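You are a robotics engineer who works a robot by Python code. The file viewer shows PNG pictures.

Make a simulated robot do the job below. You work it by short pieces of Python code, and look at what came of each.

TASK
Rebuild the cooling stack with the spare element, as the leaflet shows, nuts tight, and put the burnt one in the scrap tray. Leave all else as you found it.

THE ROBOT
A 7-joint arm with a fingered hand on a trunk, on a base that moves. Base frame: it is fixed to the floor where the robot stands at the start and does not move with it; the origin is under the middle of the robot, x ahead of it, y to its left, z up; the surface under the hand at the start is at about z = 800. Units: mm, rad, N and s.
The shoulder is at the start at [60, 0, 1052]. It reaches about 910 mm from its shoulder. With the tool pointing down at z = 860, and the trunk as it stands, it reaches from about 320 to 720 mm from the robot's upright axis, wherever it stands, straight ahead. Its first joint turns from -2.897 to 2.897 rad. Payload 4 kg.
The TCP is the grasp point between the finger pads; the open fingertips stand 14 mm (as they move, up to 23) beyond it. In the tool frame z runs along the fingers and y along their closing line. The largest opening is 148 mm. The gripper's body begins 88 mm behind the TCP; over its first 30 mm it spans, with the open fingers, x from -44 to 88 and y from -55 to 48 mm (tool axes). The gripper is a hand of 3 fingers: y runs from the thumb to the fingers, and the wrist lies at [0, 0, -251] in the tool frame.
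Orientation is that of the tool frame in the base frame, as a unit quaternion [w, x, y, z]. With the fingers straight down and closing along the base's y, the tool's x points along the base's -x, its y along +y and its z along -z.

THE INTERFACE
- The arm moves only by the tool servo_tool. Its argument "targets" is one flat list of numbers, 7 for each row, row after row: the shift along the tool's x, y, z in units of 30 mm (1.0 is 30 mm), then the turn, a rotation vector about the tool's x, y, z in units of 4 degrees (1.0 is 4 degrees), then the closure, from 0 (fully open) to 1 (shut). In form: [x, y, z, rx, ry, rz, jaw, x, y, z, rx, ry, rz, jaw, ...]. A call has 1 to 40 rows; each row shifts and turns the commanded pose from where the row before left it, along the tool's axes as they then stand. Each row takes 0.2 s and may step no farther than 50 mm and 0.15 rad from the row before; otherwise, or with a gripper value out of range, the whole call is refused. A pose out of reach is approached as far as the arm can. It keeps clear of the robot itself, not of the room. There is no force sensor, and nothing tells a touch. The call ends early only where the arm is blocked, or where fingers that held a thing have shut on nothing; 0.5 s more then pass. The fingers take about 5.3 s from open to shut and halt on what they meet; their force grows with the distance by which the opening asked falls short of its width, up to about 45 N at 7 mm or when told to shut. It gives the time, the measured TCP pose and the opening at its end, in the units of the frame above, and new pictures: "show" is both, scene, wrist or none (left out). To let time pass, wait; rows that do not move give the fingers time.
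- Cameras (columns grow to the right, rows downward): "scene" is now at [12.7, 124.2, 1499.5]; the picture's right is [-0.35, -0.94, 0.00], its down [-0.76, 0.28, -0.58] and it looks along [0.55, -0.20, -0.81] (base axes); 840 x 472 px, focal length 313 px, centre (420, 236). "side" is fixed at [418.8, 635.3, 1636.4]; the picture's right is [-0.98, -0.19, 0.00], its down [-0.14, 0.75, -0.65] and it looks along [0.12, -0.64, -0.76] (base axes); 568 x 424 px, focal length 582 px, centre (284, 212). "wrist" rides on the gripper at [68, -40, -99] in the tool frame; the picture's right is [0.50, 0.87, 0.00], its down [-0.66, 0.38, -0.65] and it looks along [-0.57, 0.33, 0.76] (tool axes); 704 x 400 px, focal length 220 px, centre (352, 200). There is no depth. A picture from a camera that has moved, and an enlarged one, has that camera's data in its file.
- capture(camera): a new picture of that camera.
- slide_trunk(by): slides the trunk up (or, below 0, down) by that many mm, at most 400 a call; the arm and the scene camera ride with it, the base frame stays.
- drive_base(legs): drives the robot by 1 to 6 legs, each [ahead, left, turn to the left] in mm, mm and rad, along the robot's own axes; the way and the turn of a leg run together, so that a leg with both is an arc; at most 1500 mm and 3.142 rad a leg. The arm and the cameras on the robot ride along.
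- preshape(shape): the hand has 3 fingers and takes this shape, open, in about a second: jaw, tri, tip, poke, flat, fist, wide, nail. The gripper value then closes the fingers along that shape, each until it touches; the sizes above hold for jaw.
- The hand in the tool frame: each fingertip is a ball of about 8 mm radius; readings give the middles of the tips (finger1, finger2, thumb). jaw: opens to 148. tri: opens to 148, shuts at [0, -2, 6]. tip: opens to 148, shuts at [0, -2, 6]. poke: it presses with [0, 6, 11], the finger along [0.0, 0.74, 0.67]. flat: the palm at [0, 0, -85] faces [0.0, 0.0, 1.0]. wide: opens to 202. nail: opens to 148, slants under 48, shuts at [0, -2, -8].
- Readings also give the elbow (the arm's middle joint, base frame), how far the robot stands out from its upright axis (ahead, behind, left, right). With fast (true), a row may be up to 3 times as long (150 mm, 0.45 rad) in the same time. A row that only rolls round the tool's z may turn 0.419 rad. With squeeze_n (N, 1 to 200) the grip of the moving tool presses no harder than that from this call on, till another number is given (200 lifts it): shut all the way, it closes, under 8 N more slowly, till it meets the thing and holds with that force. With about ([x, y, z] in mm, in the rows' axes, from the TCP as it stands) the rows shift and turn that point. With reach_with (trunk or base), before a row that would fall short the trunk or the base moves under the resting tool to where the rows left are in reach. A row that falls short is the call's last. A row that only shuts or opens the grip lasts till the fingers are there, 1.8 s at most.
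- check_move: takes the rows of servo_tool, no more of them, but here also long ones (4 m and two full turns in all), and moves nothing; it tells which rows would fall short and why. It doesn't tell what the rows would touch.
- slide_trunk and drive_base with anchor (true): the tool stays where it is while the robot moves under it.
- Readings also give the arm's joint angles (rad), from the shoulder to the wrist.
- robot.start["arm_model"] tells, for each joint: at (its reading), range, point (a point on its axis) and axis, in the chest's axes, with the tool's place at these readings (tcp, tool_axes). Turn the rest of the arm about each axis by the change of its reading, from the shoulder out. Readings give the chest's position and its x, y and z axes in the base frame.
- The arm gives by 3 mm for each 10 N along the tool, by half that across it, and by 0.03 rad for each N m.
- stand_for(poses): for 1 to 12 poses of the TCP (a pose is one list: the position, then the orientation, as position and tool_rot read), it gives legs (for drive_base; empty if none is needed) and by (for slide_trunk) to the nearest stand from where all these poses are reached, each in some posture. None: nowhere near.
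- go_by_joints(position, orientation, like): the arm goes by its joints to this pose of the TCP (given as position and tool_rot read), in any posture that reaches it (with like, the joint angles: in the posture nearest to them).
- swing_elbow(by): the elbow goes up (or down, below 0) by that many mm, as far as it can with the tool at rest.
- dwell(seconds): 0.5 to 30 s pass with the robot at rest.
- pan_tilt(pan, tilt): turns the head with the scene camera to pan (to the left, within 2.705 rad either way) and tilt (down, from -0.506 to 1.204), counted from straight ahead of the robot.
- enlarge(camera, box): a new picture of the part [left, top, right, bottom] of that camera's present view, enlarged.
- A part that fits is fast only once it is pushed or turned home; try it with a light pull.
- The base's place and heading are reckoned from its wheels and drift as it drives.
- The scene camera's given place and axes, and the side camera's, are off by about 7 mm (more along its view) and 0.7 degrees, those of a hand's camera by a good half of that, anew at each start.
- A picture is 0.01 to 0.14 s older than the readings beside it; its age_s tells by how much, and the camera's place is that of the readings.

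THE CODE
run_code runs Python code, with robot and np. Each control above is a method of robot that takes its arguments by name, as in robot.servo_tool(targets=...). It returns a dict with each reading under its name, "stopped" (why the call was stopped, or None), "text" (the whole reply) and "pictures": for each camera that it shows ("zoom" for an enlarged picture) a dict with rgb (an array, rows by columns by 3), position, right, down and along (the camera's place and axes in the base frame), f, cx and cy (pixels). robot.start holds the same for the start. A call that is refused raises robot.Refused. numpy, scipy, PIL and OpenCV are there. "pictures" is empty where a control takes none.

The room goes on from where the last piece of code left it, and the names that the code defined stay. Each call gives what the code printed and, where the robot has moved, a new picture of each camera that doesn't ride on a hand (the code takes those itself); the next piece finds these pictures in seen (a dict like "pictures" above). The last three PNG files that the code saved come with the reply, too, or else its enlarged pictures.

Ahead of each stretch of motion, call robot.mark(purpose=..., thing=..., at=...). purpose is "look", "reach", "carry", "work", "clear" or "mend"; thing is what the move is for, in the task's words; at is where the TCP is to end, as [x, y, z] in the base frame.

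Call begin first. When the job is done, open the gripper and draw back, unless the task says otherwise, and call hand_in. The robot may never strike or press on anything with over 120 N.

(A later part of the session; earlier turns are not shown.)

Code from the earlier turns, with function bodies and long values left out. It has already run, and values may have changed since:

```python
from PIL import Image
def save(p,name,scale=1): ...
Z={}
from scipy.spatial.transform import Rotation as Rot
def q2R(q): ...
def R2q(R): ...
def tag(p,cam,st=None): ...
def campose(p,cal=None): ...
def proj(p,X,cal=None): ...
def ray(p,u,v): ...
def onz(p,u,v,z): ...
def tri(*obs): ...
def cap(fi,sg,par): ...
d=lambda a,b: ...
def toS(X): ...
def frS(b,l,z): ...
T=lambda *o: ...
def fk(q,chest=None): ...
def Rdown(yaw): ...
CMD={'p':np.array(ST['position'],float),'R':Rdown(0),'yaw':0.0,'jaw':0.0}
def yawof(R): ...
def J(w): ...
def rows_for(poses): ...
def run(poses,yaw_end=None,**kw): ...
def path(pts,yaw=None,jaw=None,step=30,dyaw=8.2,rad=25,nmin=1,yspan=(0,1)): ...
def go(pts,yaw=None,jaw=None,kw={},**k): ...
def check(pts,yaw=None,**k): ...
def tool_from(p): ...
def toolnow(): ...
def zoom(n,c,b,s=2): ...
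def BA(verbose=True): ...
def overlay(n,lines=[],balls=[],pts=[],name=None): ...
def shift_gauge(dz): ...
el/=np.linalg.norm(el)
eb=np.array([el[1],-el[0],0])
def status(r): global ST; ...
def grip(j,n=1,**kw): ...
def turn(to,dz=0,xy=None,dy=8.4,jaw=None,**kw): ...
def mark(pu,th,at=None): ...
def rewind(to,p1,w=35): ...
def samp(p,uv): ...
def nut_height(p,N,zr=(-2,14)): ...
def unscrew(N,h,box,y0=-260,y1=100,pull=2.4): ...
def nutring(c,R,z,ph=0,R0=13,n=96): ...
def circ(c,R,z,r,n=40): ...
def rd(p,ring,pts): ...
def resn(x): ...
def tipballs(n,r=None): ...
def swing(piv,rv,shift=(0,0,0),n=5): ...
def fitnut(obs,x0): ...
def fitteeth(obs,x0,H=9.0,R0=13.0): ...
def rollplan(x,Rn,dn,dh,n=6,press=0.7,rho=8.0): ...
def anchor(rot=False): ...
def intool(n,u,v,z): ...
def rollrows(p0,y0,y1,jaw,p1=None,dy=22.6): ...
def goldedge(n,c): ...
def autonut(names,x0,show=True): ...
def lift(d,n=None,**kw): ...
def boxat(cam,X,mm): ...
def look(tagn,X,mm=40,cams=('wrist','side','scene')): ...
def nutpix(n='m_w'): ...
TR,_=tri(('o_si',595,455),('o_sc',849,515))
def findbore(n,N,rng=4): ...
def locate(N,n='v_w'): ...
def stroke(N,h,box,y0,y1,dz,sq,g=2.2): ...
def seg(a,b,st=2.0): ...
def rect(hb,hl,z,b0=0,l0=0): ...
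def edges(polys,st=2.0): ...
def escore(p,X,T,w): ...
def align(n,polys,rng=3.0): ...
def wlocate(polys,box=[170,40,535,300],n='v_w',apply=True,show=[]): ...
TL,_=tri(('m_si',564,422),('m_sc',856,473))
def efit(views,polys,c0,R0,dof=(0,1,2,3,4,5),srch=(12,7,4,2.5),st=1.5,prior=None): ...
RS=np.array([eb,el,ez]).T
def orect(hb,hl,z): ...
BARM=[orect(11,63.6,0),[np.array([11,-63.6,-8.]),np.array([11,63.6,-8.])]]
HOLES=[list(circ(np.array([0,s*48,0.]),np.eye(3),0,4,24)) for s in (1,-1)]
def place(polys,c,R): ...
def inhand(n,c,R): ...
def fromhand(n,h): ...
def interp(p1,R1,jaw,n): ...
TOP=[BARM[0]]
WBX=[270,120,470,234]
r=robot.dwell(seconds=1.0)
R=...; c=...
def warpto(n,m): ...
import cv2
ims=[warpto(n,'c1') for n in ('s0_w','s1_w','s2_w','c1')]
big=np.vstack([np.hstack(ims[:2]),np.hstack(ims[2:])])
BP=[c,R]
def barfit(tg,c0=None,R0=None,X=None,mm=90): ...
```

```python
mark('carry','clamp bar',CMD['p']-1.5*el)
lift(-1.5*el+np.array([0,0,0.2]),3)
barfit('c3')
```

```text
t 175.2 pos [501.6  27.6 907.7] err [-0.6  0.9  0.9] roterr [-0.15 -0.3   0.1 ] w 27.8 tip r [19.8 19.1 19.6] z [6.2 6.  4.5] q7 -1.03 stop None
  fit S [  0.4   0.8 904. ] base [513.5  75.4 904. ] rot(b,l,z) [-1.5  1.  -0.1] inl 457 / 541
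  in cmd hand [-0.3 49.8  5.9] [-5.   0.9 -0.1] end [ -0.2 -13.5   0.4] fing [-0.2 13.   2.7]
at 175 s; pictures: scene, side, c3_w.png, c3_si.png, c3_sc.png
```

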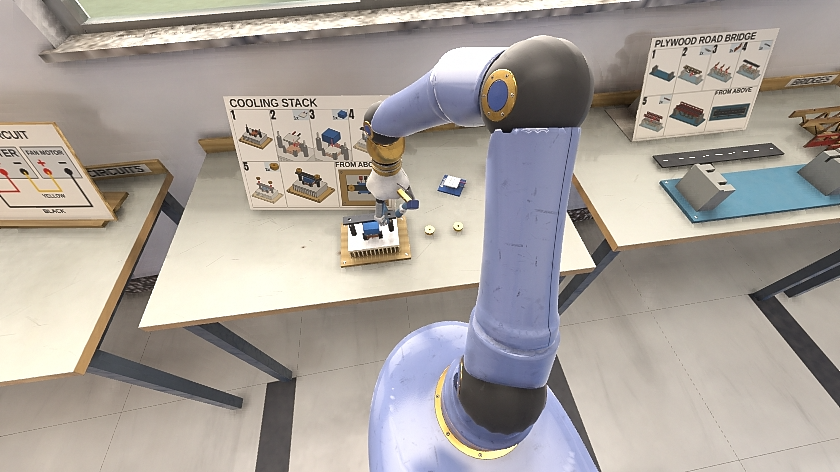

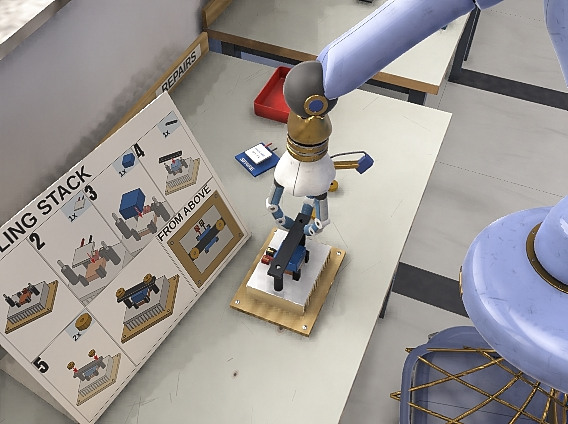

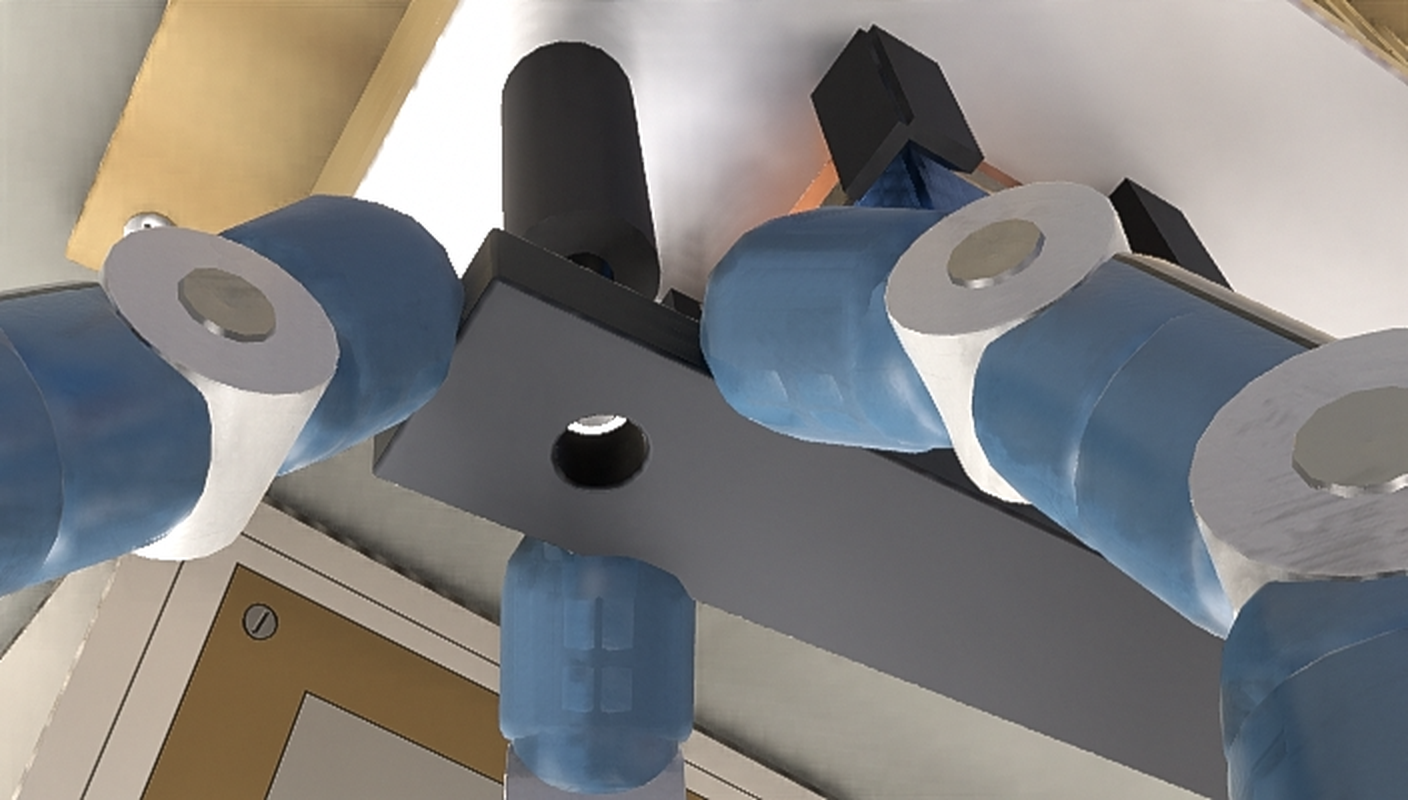

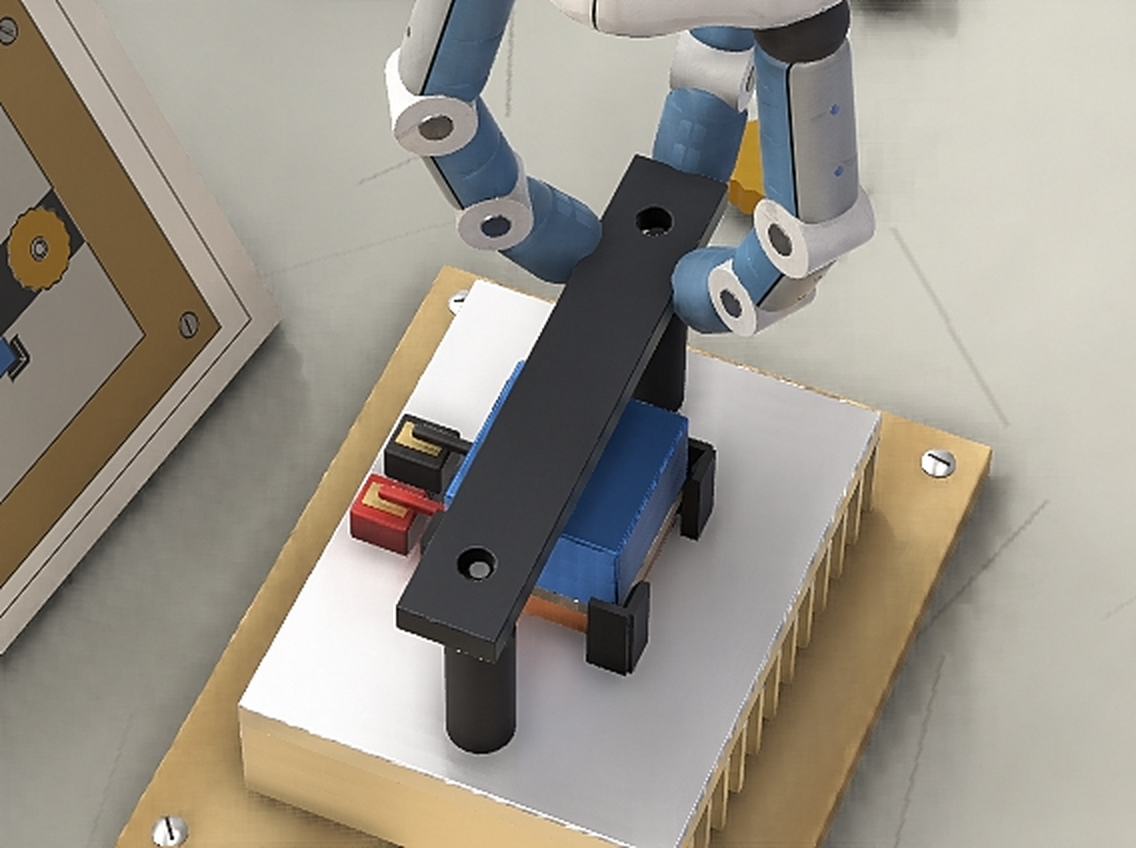

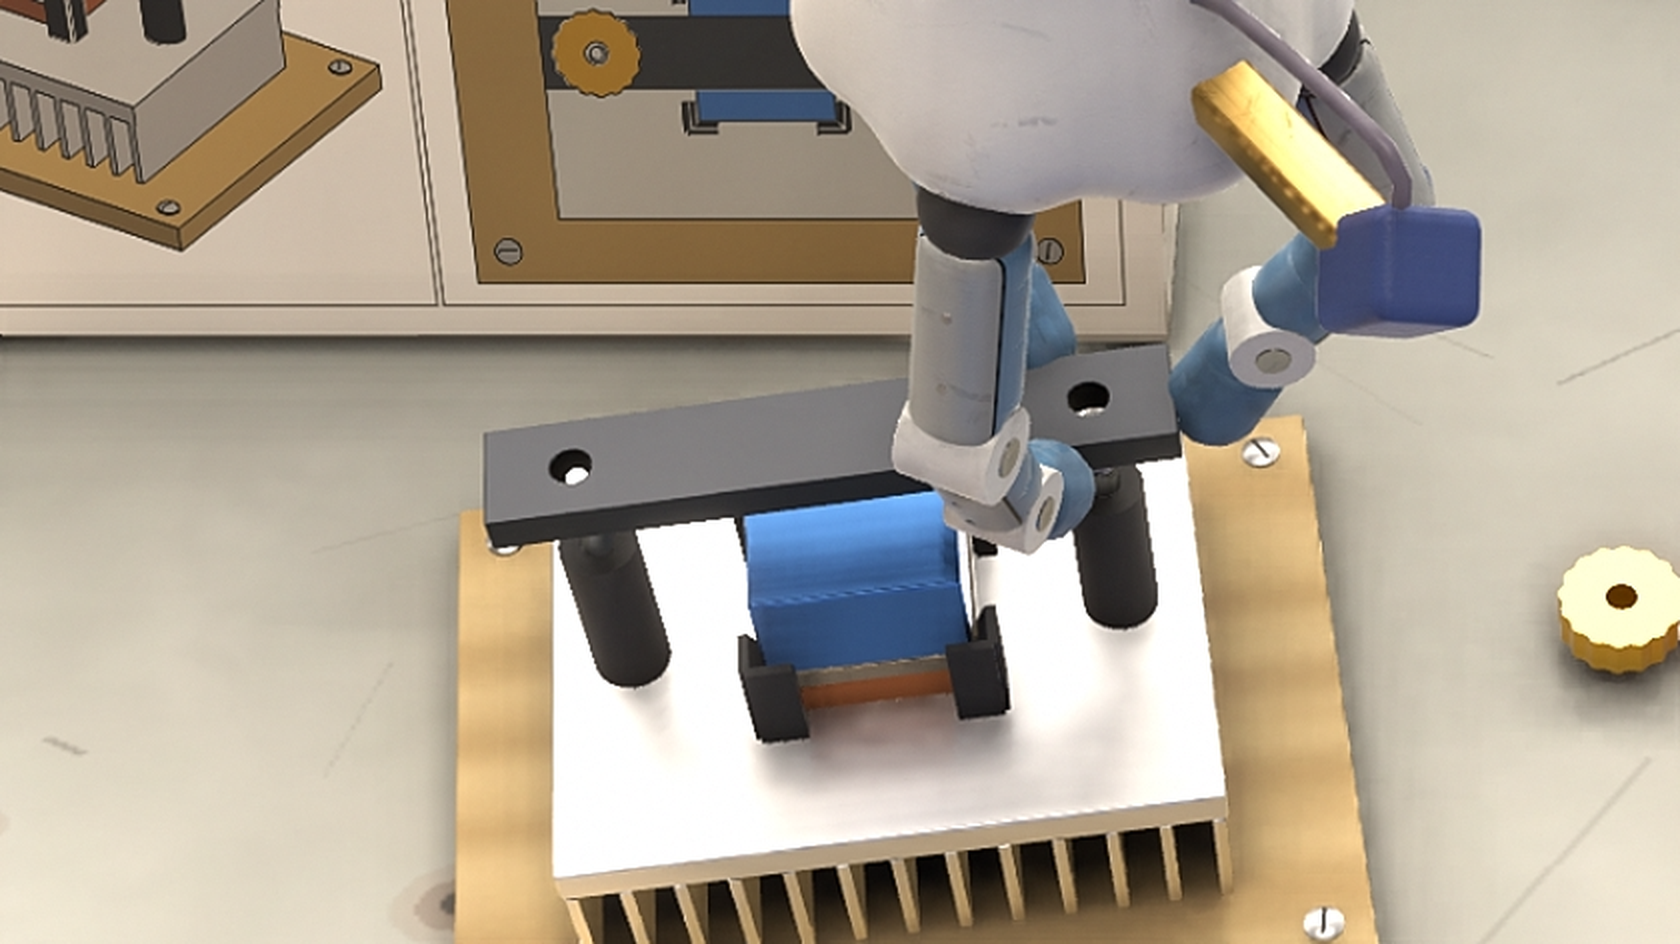

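```python
p0=CMD['p'].copy(); p1=p0-0.7*el-0.3*eb
mark('carry','clamp bar',p1+[0,0,16])
run([(p1+[0,0,z],CMD['R'],1) for z in (0.5,2,4,6.5,9,12.5,16)])
barfit('c4',BP[0]+[0,0,16]-0.7*el,X=frS(0,0,900))
```

```text
t 177.1 pos [502.1  26.8 923.8] err [0.3 0.8 0.9] roterr [-0.13 -0.28  0.01] w 27.3 tip r [19.8 19.1 19.6] z [6.2 6.  4.5] q7 -1.049 stop None
  fit S [  0.1   0.2 920.2] base [513.1  74.9 920.2] rot(b,l,z) [-1.4  1.1 -0.4] inl 469 / 524
  in cmd hand [-0.3 49.9  5.7] [-4.9  1.  -0.4] end [  0.1 -13.5   0.3] fing [-0.  13.   2.5]
at 177 s; pictures: scene, side, c4_w.png, c4_si.png, c4_sc.png
```

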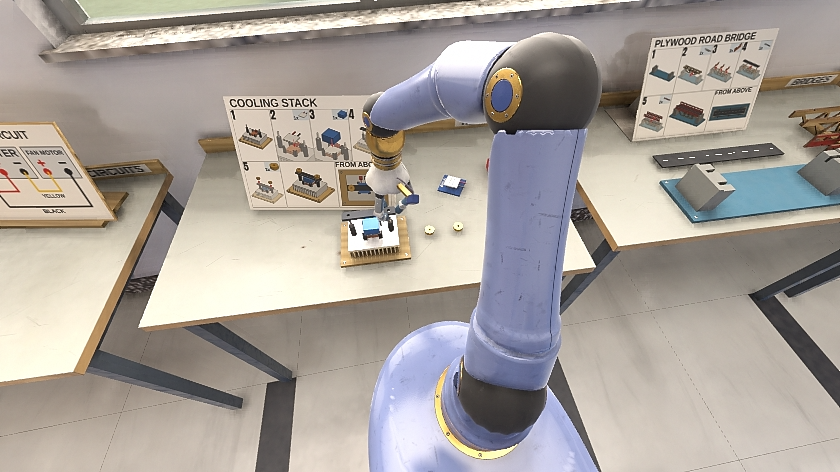

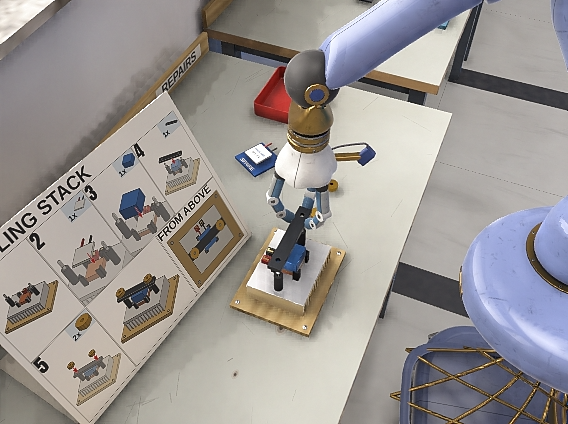

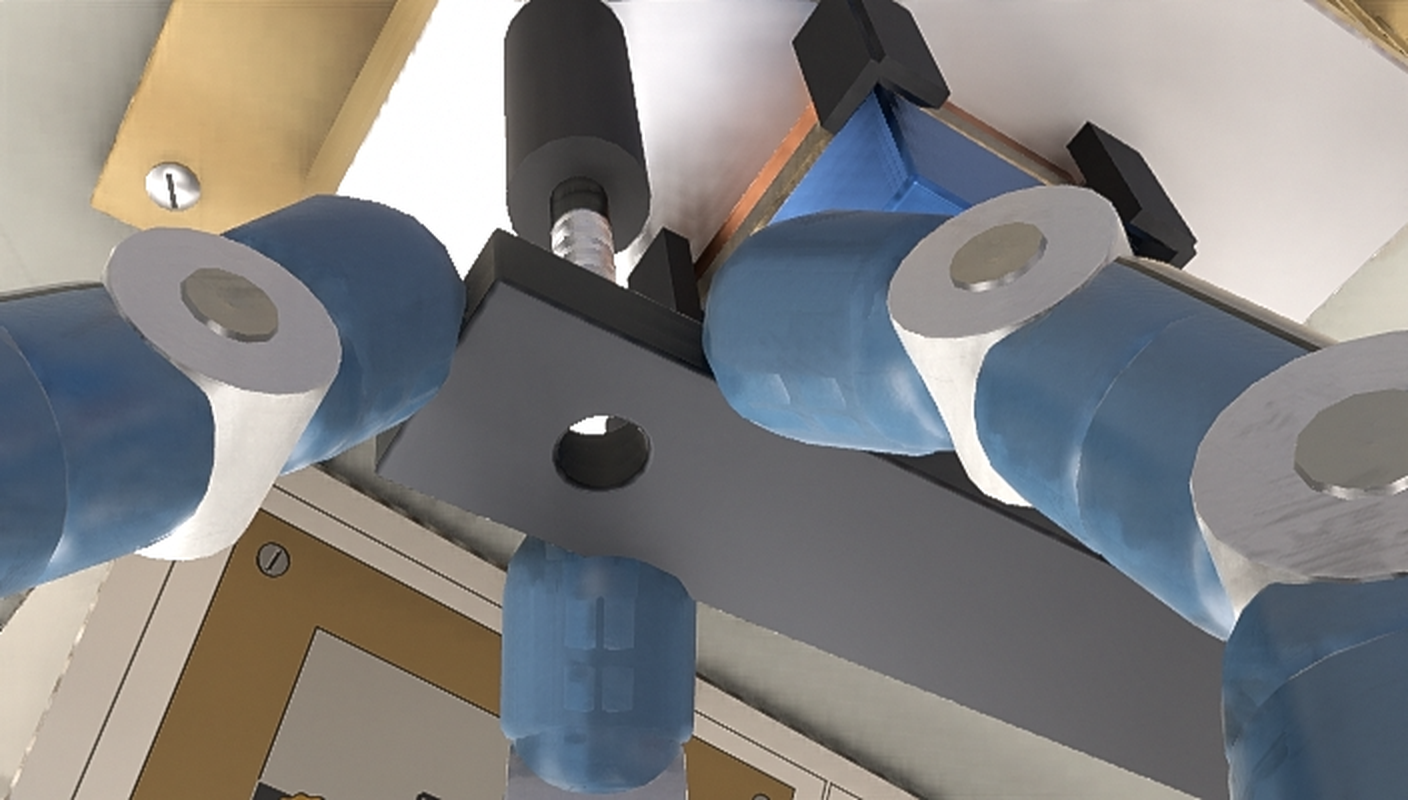

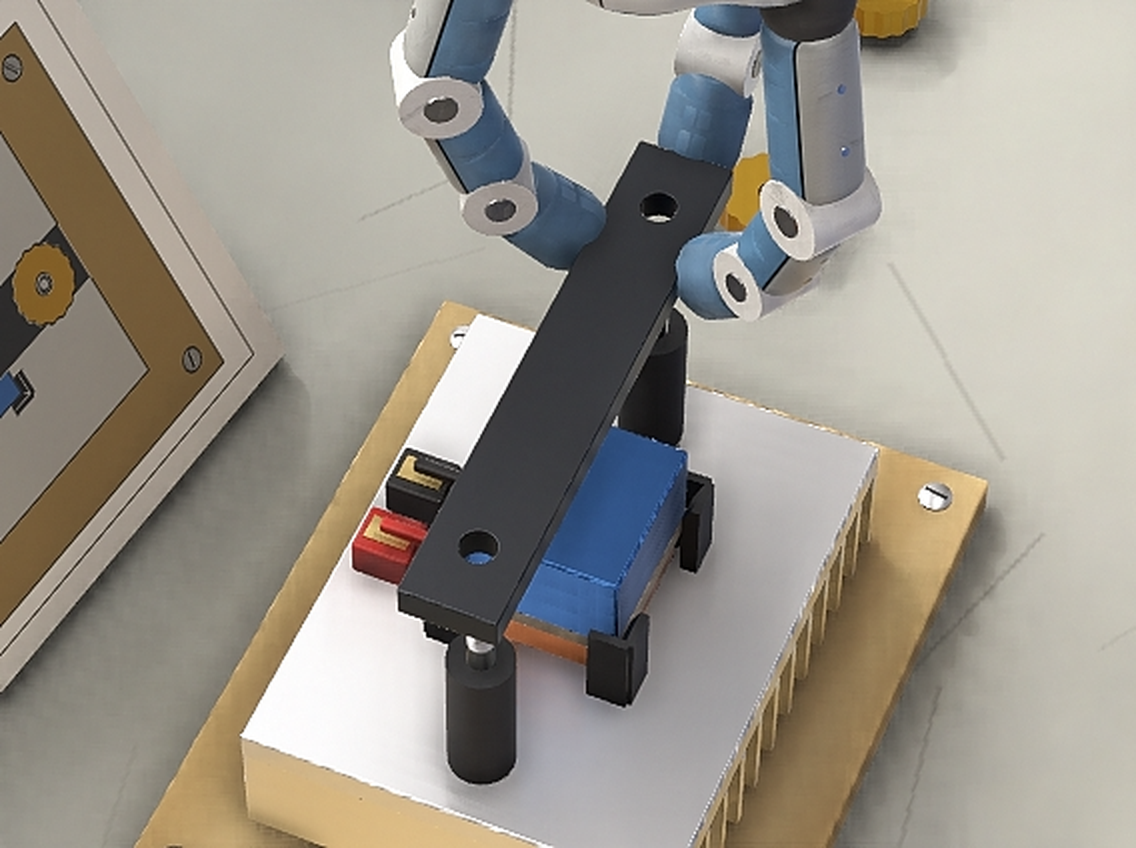

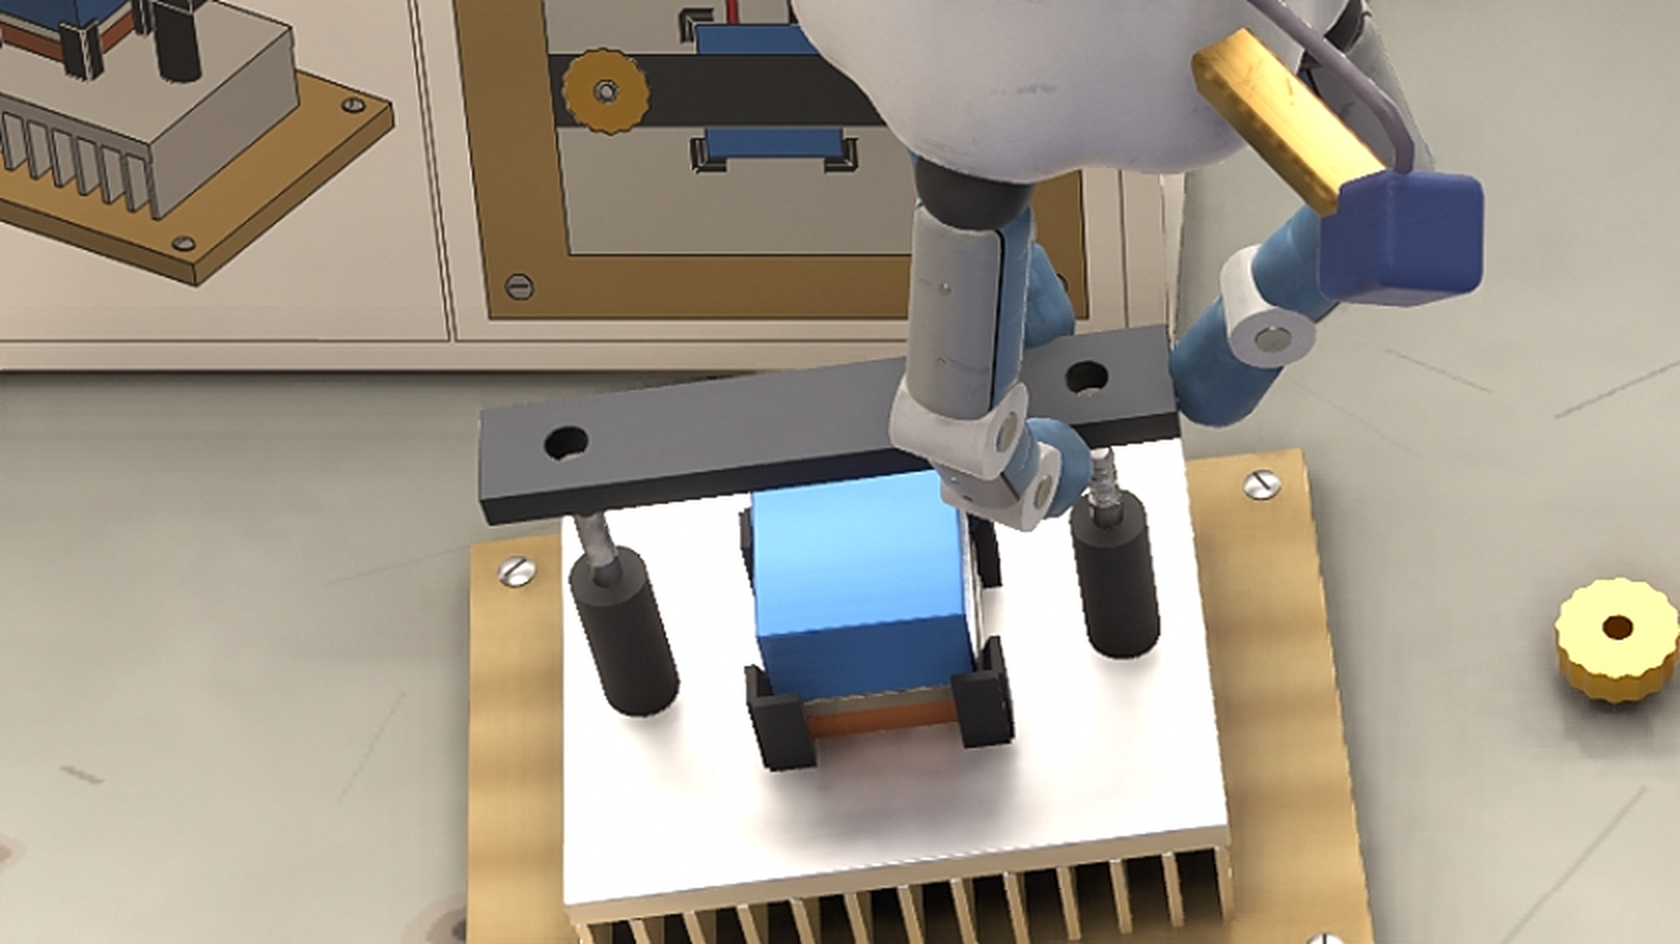

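```python
c,R=BP; BAR_OFF=dict(p=CMD['p'].copy(),R=CMD['R'].copy(),c=c.copy(),Rb=R.copy())
hp=CMD['R'].T@(c-CMD['p']); hR=CMD['R'].T@R
print(toS(TR),toS(TL))
R1=Rot.from_rotvec(np.radians([0,0,0.8])).as_matrix()@Rot.from_rotvec(np.radians(0.8)*eb).as_matrix()@CMD['R']
cb=np.array(TL)+(np.array(TR)-np.array(TL))*0.25; cb[2]=821.5
pe=cb-R1@hp; print('end',pe,toS(pe))
mark('carry','clamp bar',pe)
s0=toS(CMD['p']); se=toS(pe)
ps,_=path([frS(se[0]*0.7,s0[1]-150,s0[2]+2),frS(se[0],se[1],se[2]+40),pe+[0,0,8]],step=20,rad=45)
Rs=interp(pe,R1,1,len(ps))
run([(p,q[1],1) for (p,_,_),q in zip(ps,Rs)])
barfit('c5',cb+[0,0,8],R1@hR,X=cb)
```

```text
[   7.3 -148.8  813.1] [   8.4 -229.1  813.4]
end [ 464.409 -180.046  823.42 ] [   8.5 -259.2  823.4]
t 181.2 pos [ 463.9 -180.1  832.1] err [-0.5 -0.   0.6] roterr [ 0.02 -0.25  0.32] w 26.5 tip r [19.8 19.1 19.8] z [6.2 6.  5.7] q7 -1.496 stop None
  fit S [   7.7 -209.4  830.5] base [ 474.6 -131.2  830.5] rot(b,l,z) [1.  1.9 0.6] inl 442 / 497
  in cmd hand [ 0.1 49.7  4.7] [-3.2  1.9 -0.3] end [  0.3 -13.8   1.1] fing [ 0.2 12.7  2.6]
at 181 s; pictures: scene, side, c5_w.png, c5_si.png, c5_sc.png
```

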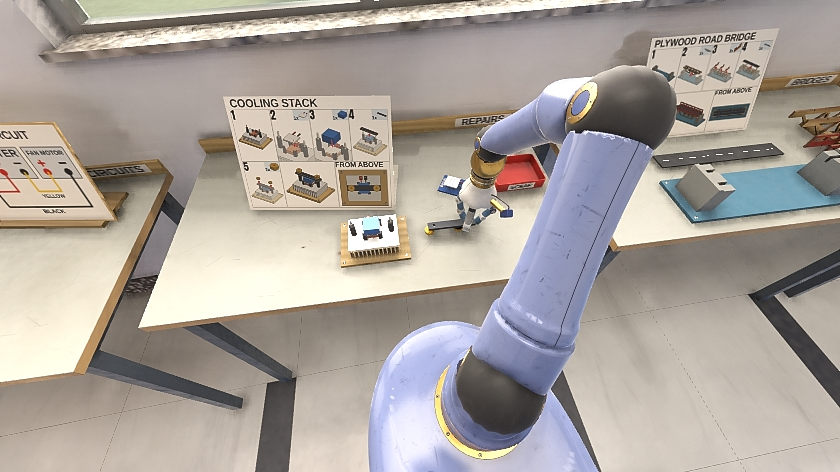

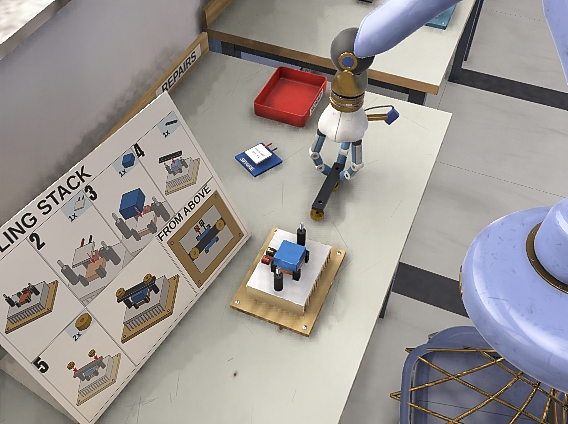

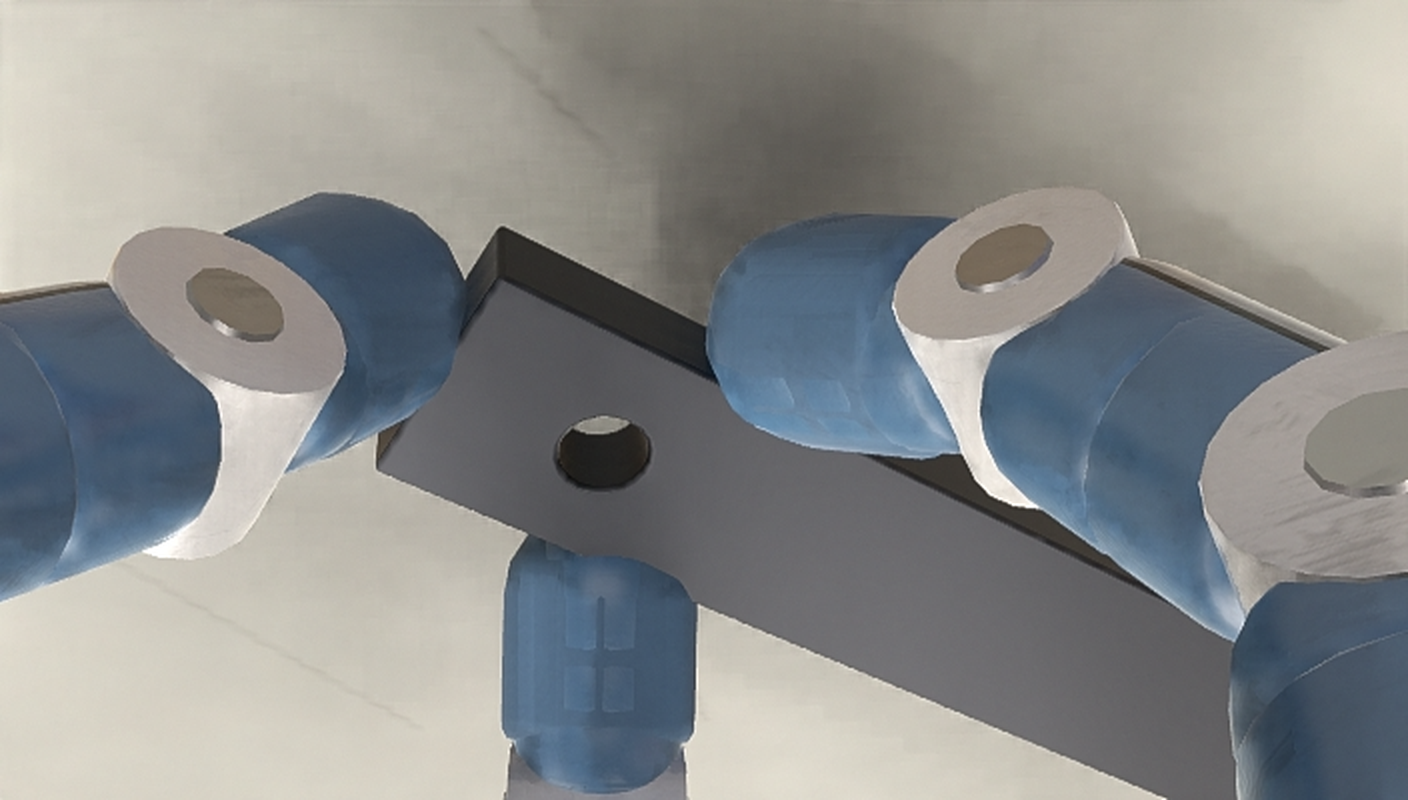

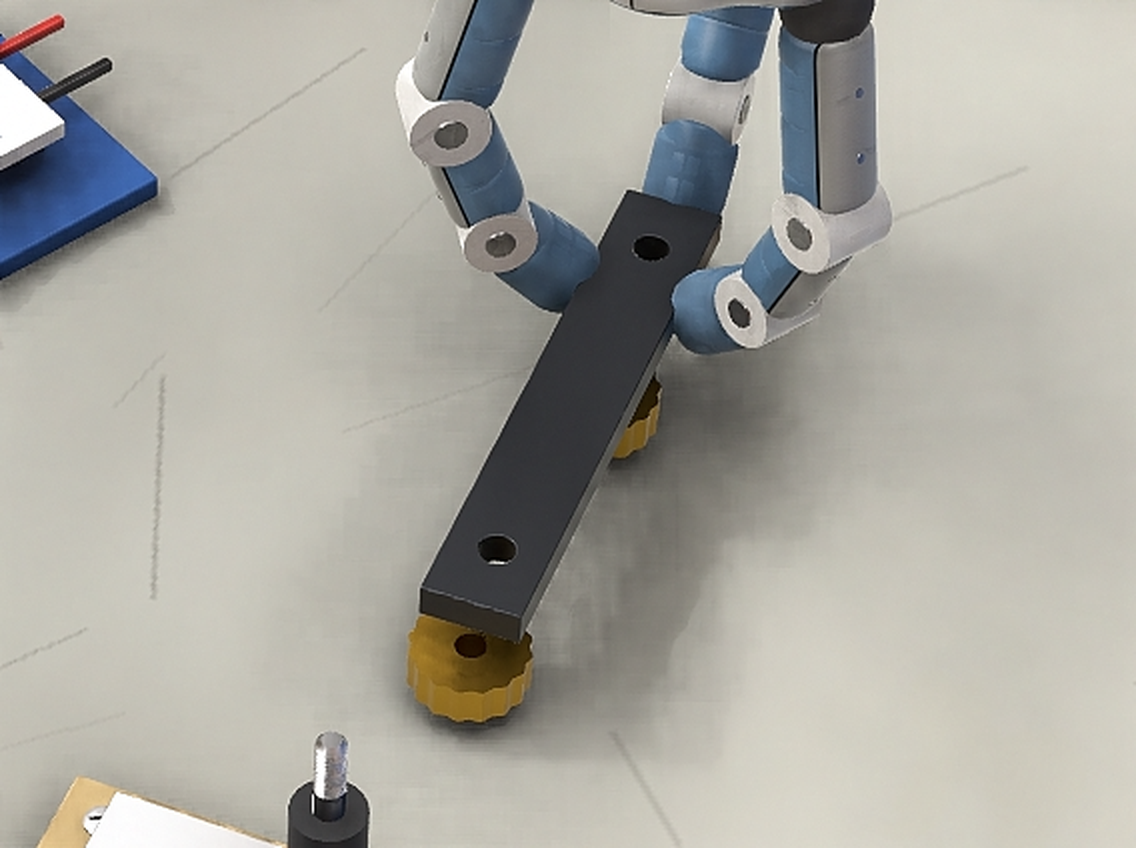

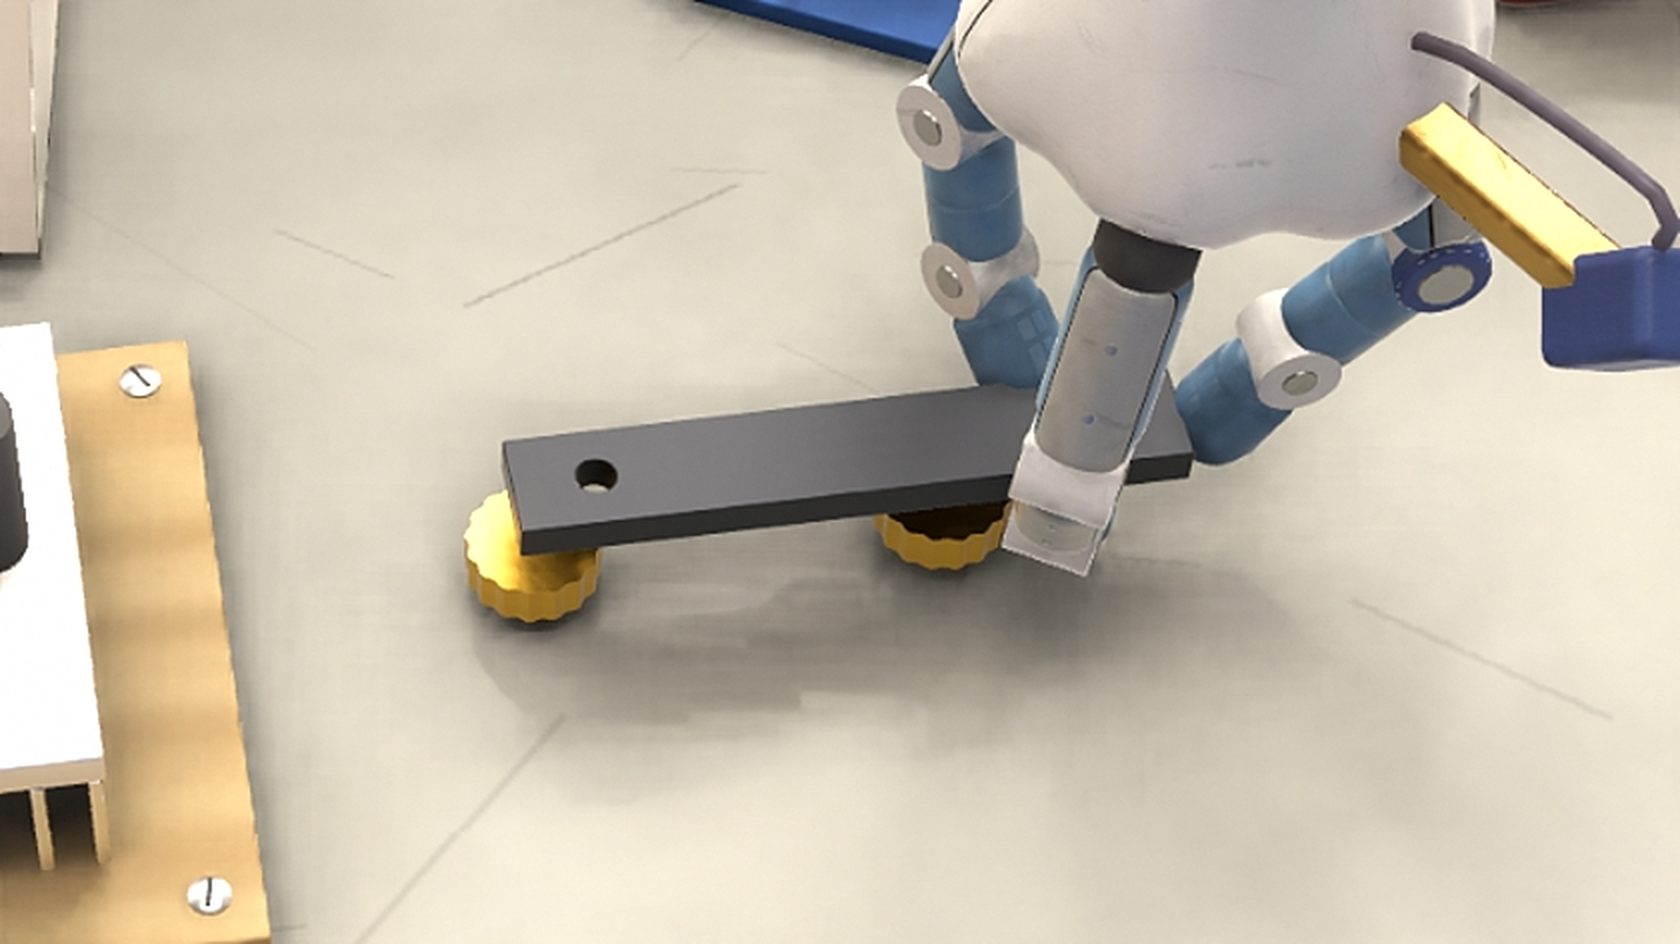

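```python
c,R=BP
ps=swing(c,np.radians(-1.0)*eb,1.3*el+np.array([0,0,821.2-c[2]]),4)
mark('carry','clamp bar',ps[-1][0]); run(ps)
c,R=barfit('c6',np.array([*(c+1.3*el)[:2],821.5]),Rot.from_rotvec(np.radians(-1.0)*eb).as_matrix()@R,X=cb)
if abs(c[2]-821.5)<1.3:
    mark('clear','clamp bar',CMD['p']); grip(J(48),1)
    c,R=barfit('c7',c,R,X=cb)
```

```text
t 182.5 pos [ 464.6 -180.1  823.1] err [-0.1 -1.3  0.1] roterr [ 0.03 -0.12  0.37] w 26.5 tip r [19.8 19.1 19.8] z [6.2 6.  5.7] q7 -1.468 stop None
  fit S [   8.  -208.2  821.8] base [ 475.1 -130.1  821.8] rot(b,l,z) [0.1 2.  0.4] inl 445 / 501
  in cmd hand [-0.2 49.6  4.1] [-3.2  2.  -0.4] end [  0.2 -13.9   0.5] fing [ 0.1 12.7  2. ]
t 183.8 pos [ 464.5 -180.   823.2] err [-0.2 -1.2  0.2] roterr [ 0.08 -0.12  0.4 ] w 47.5 tip r [31.7 32.5 31.4] z [6.  6.1 5.7] q7 -1.468 stop None
  fit S [   7.9 -207.9  821.5] base [ 475.  -129.8  821.5] rot(b,l,z) [-0.1  1.4  0.5] inl 449 / 517
  in cmd hand [-0.  49.9  4.4] [-3.4  1.4 -0.3] end [  0.3 -13.6   0.6] fing [ 0.1 13.   2.2]
at 184 s; pictures: scene, side, c7_w.png, c7_si.png, c7_sc.png
```

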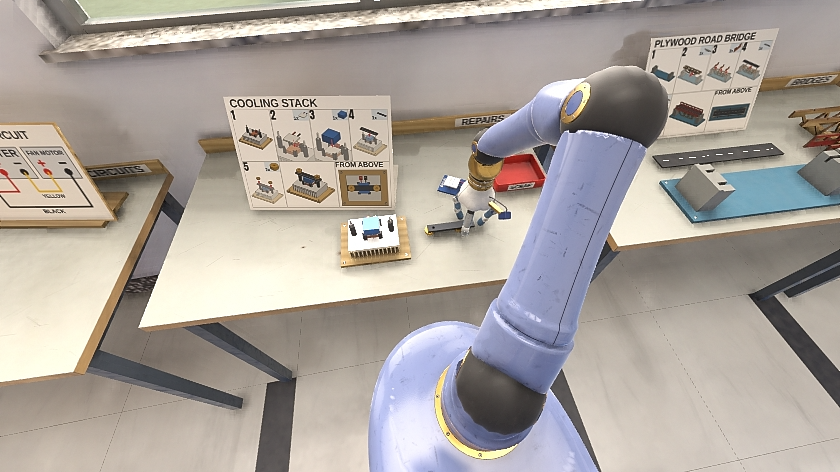

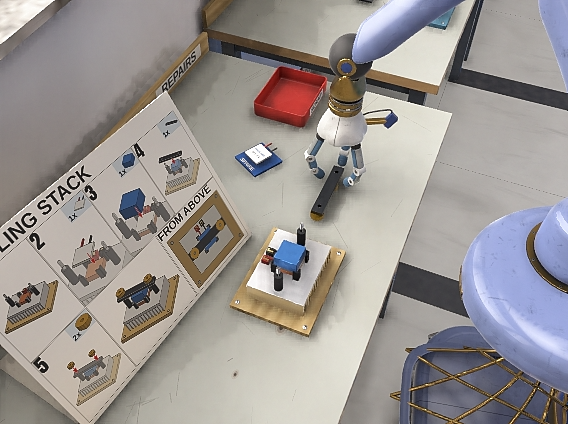

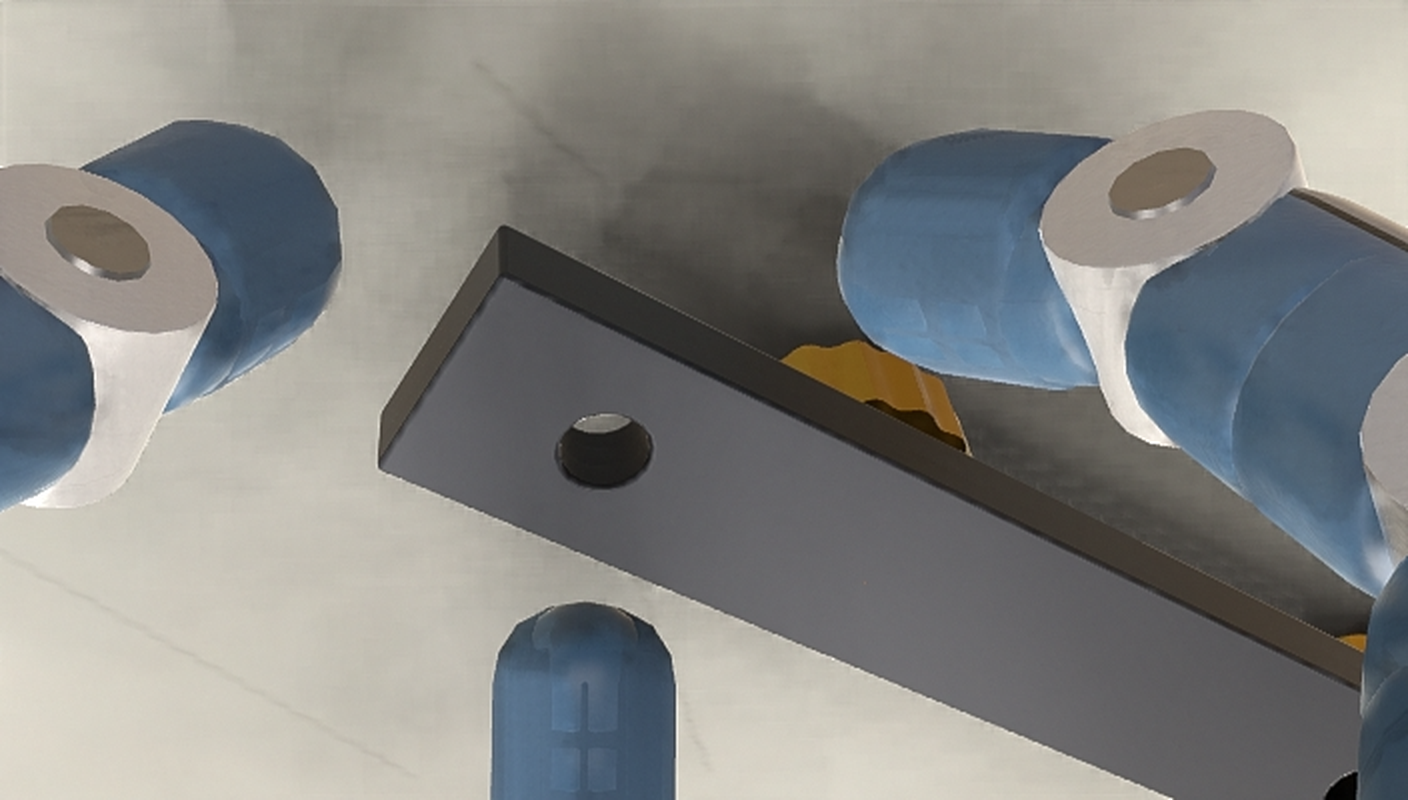

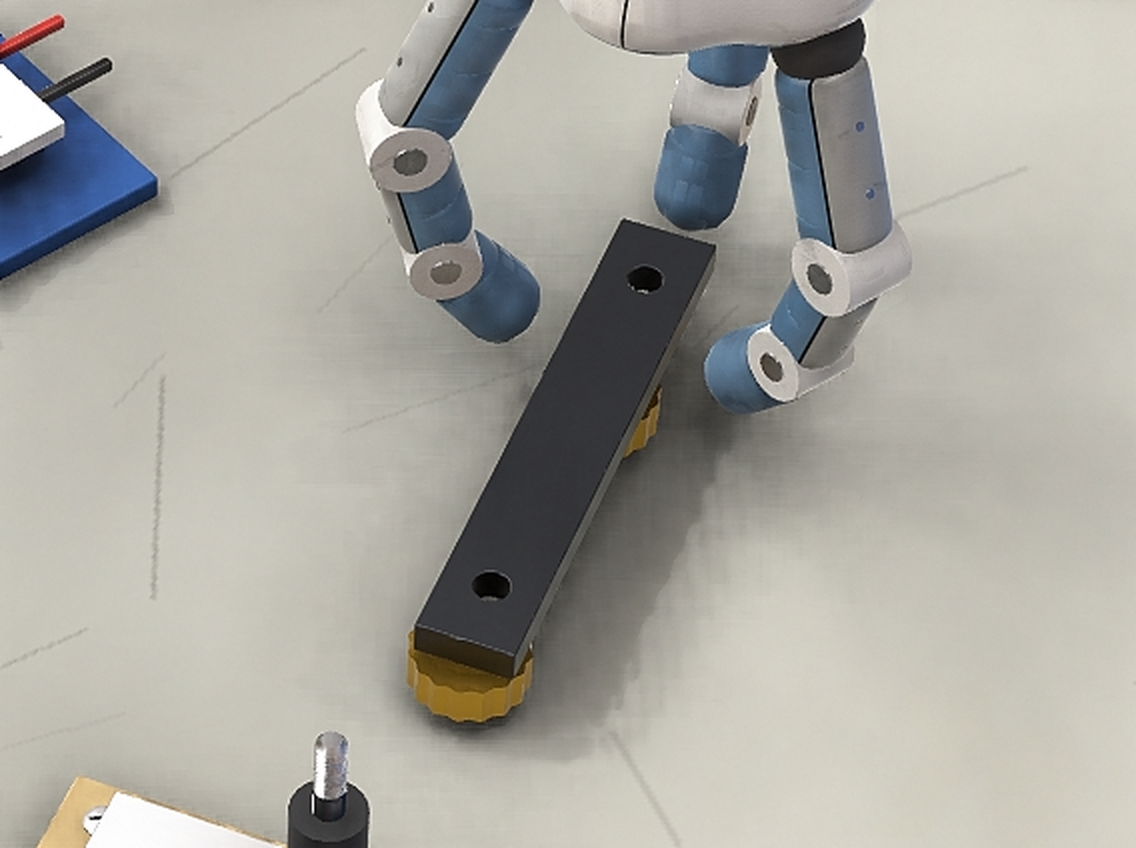

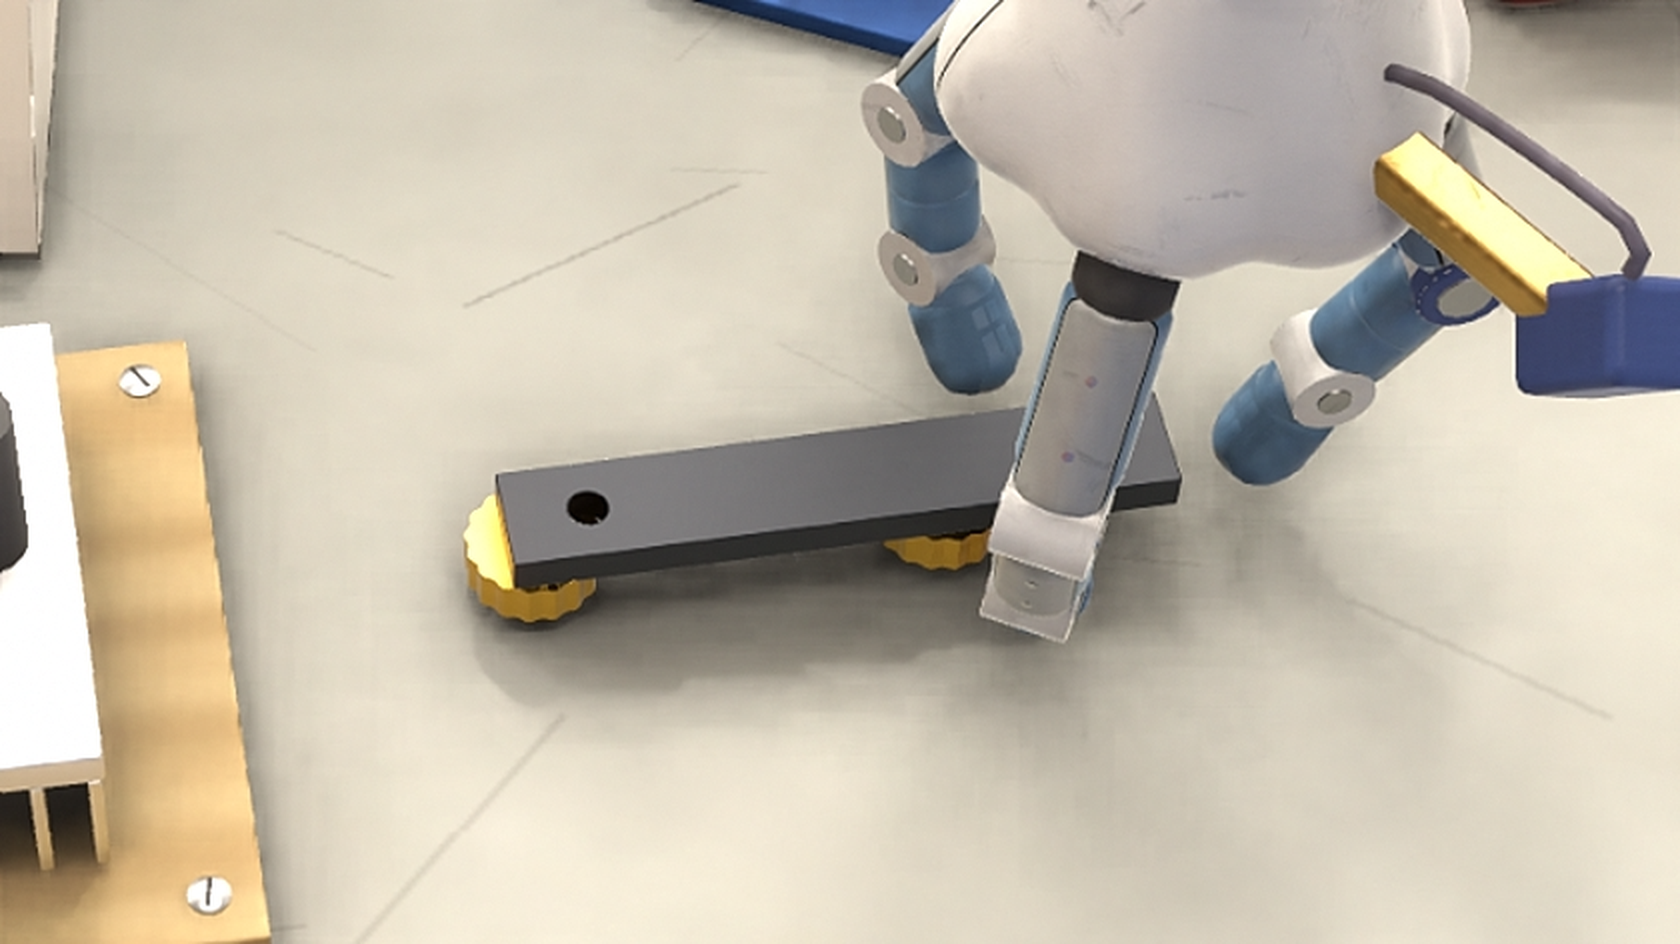

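```python
BAR_REST=dict(p=CMD['p'].copy(),R=CMD['R'].copy(),c=BP[0].copy(),Rb=BP[1].copy())
zoom('lf','scene',[215,85,435,215])
look('k0',frS(0,0,865),55,cams=('side','scene'))
```

```text
at 184 s; pictures: lf.png, k0_si.png, k0_sc.png
```

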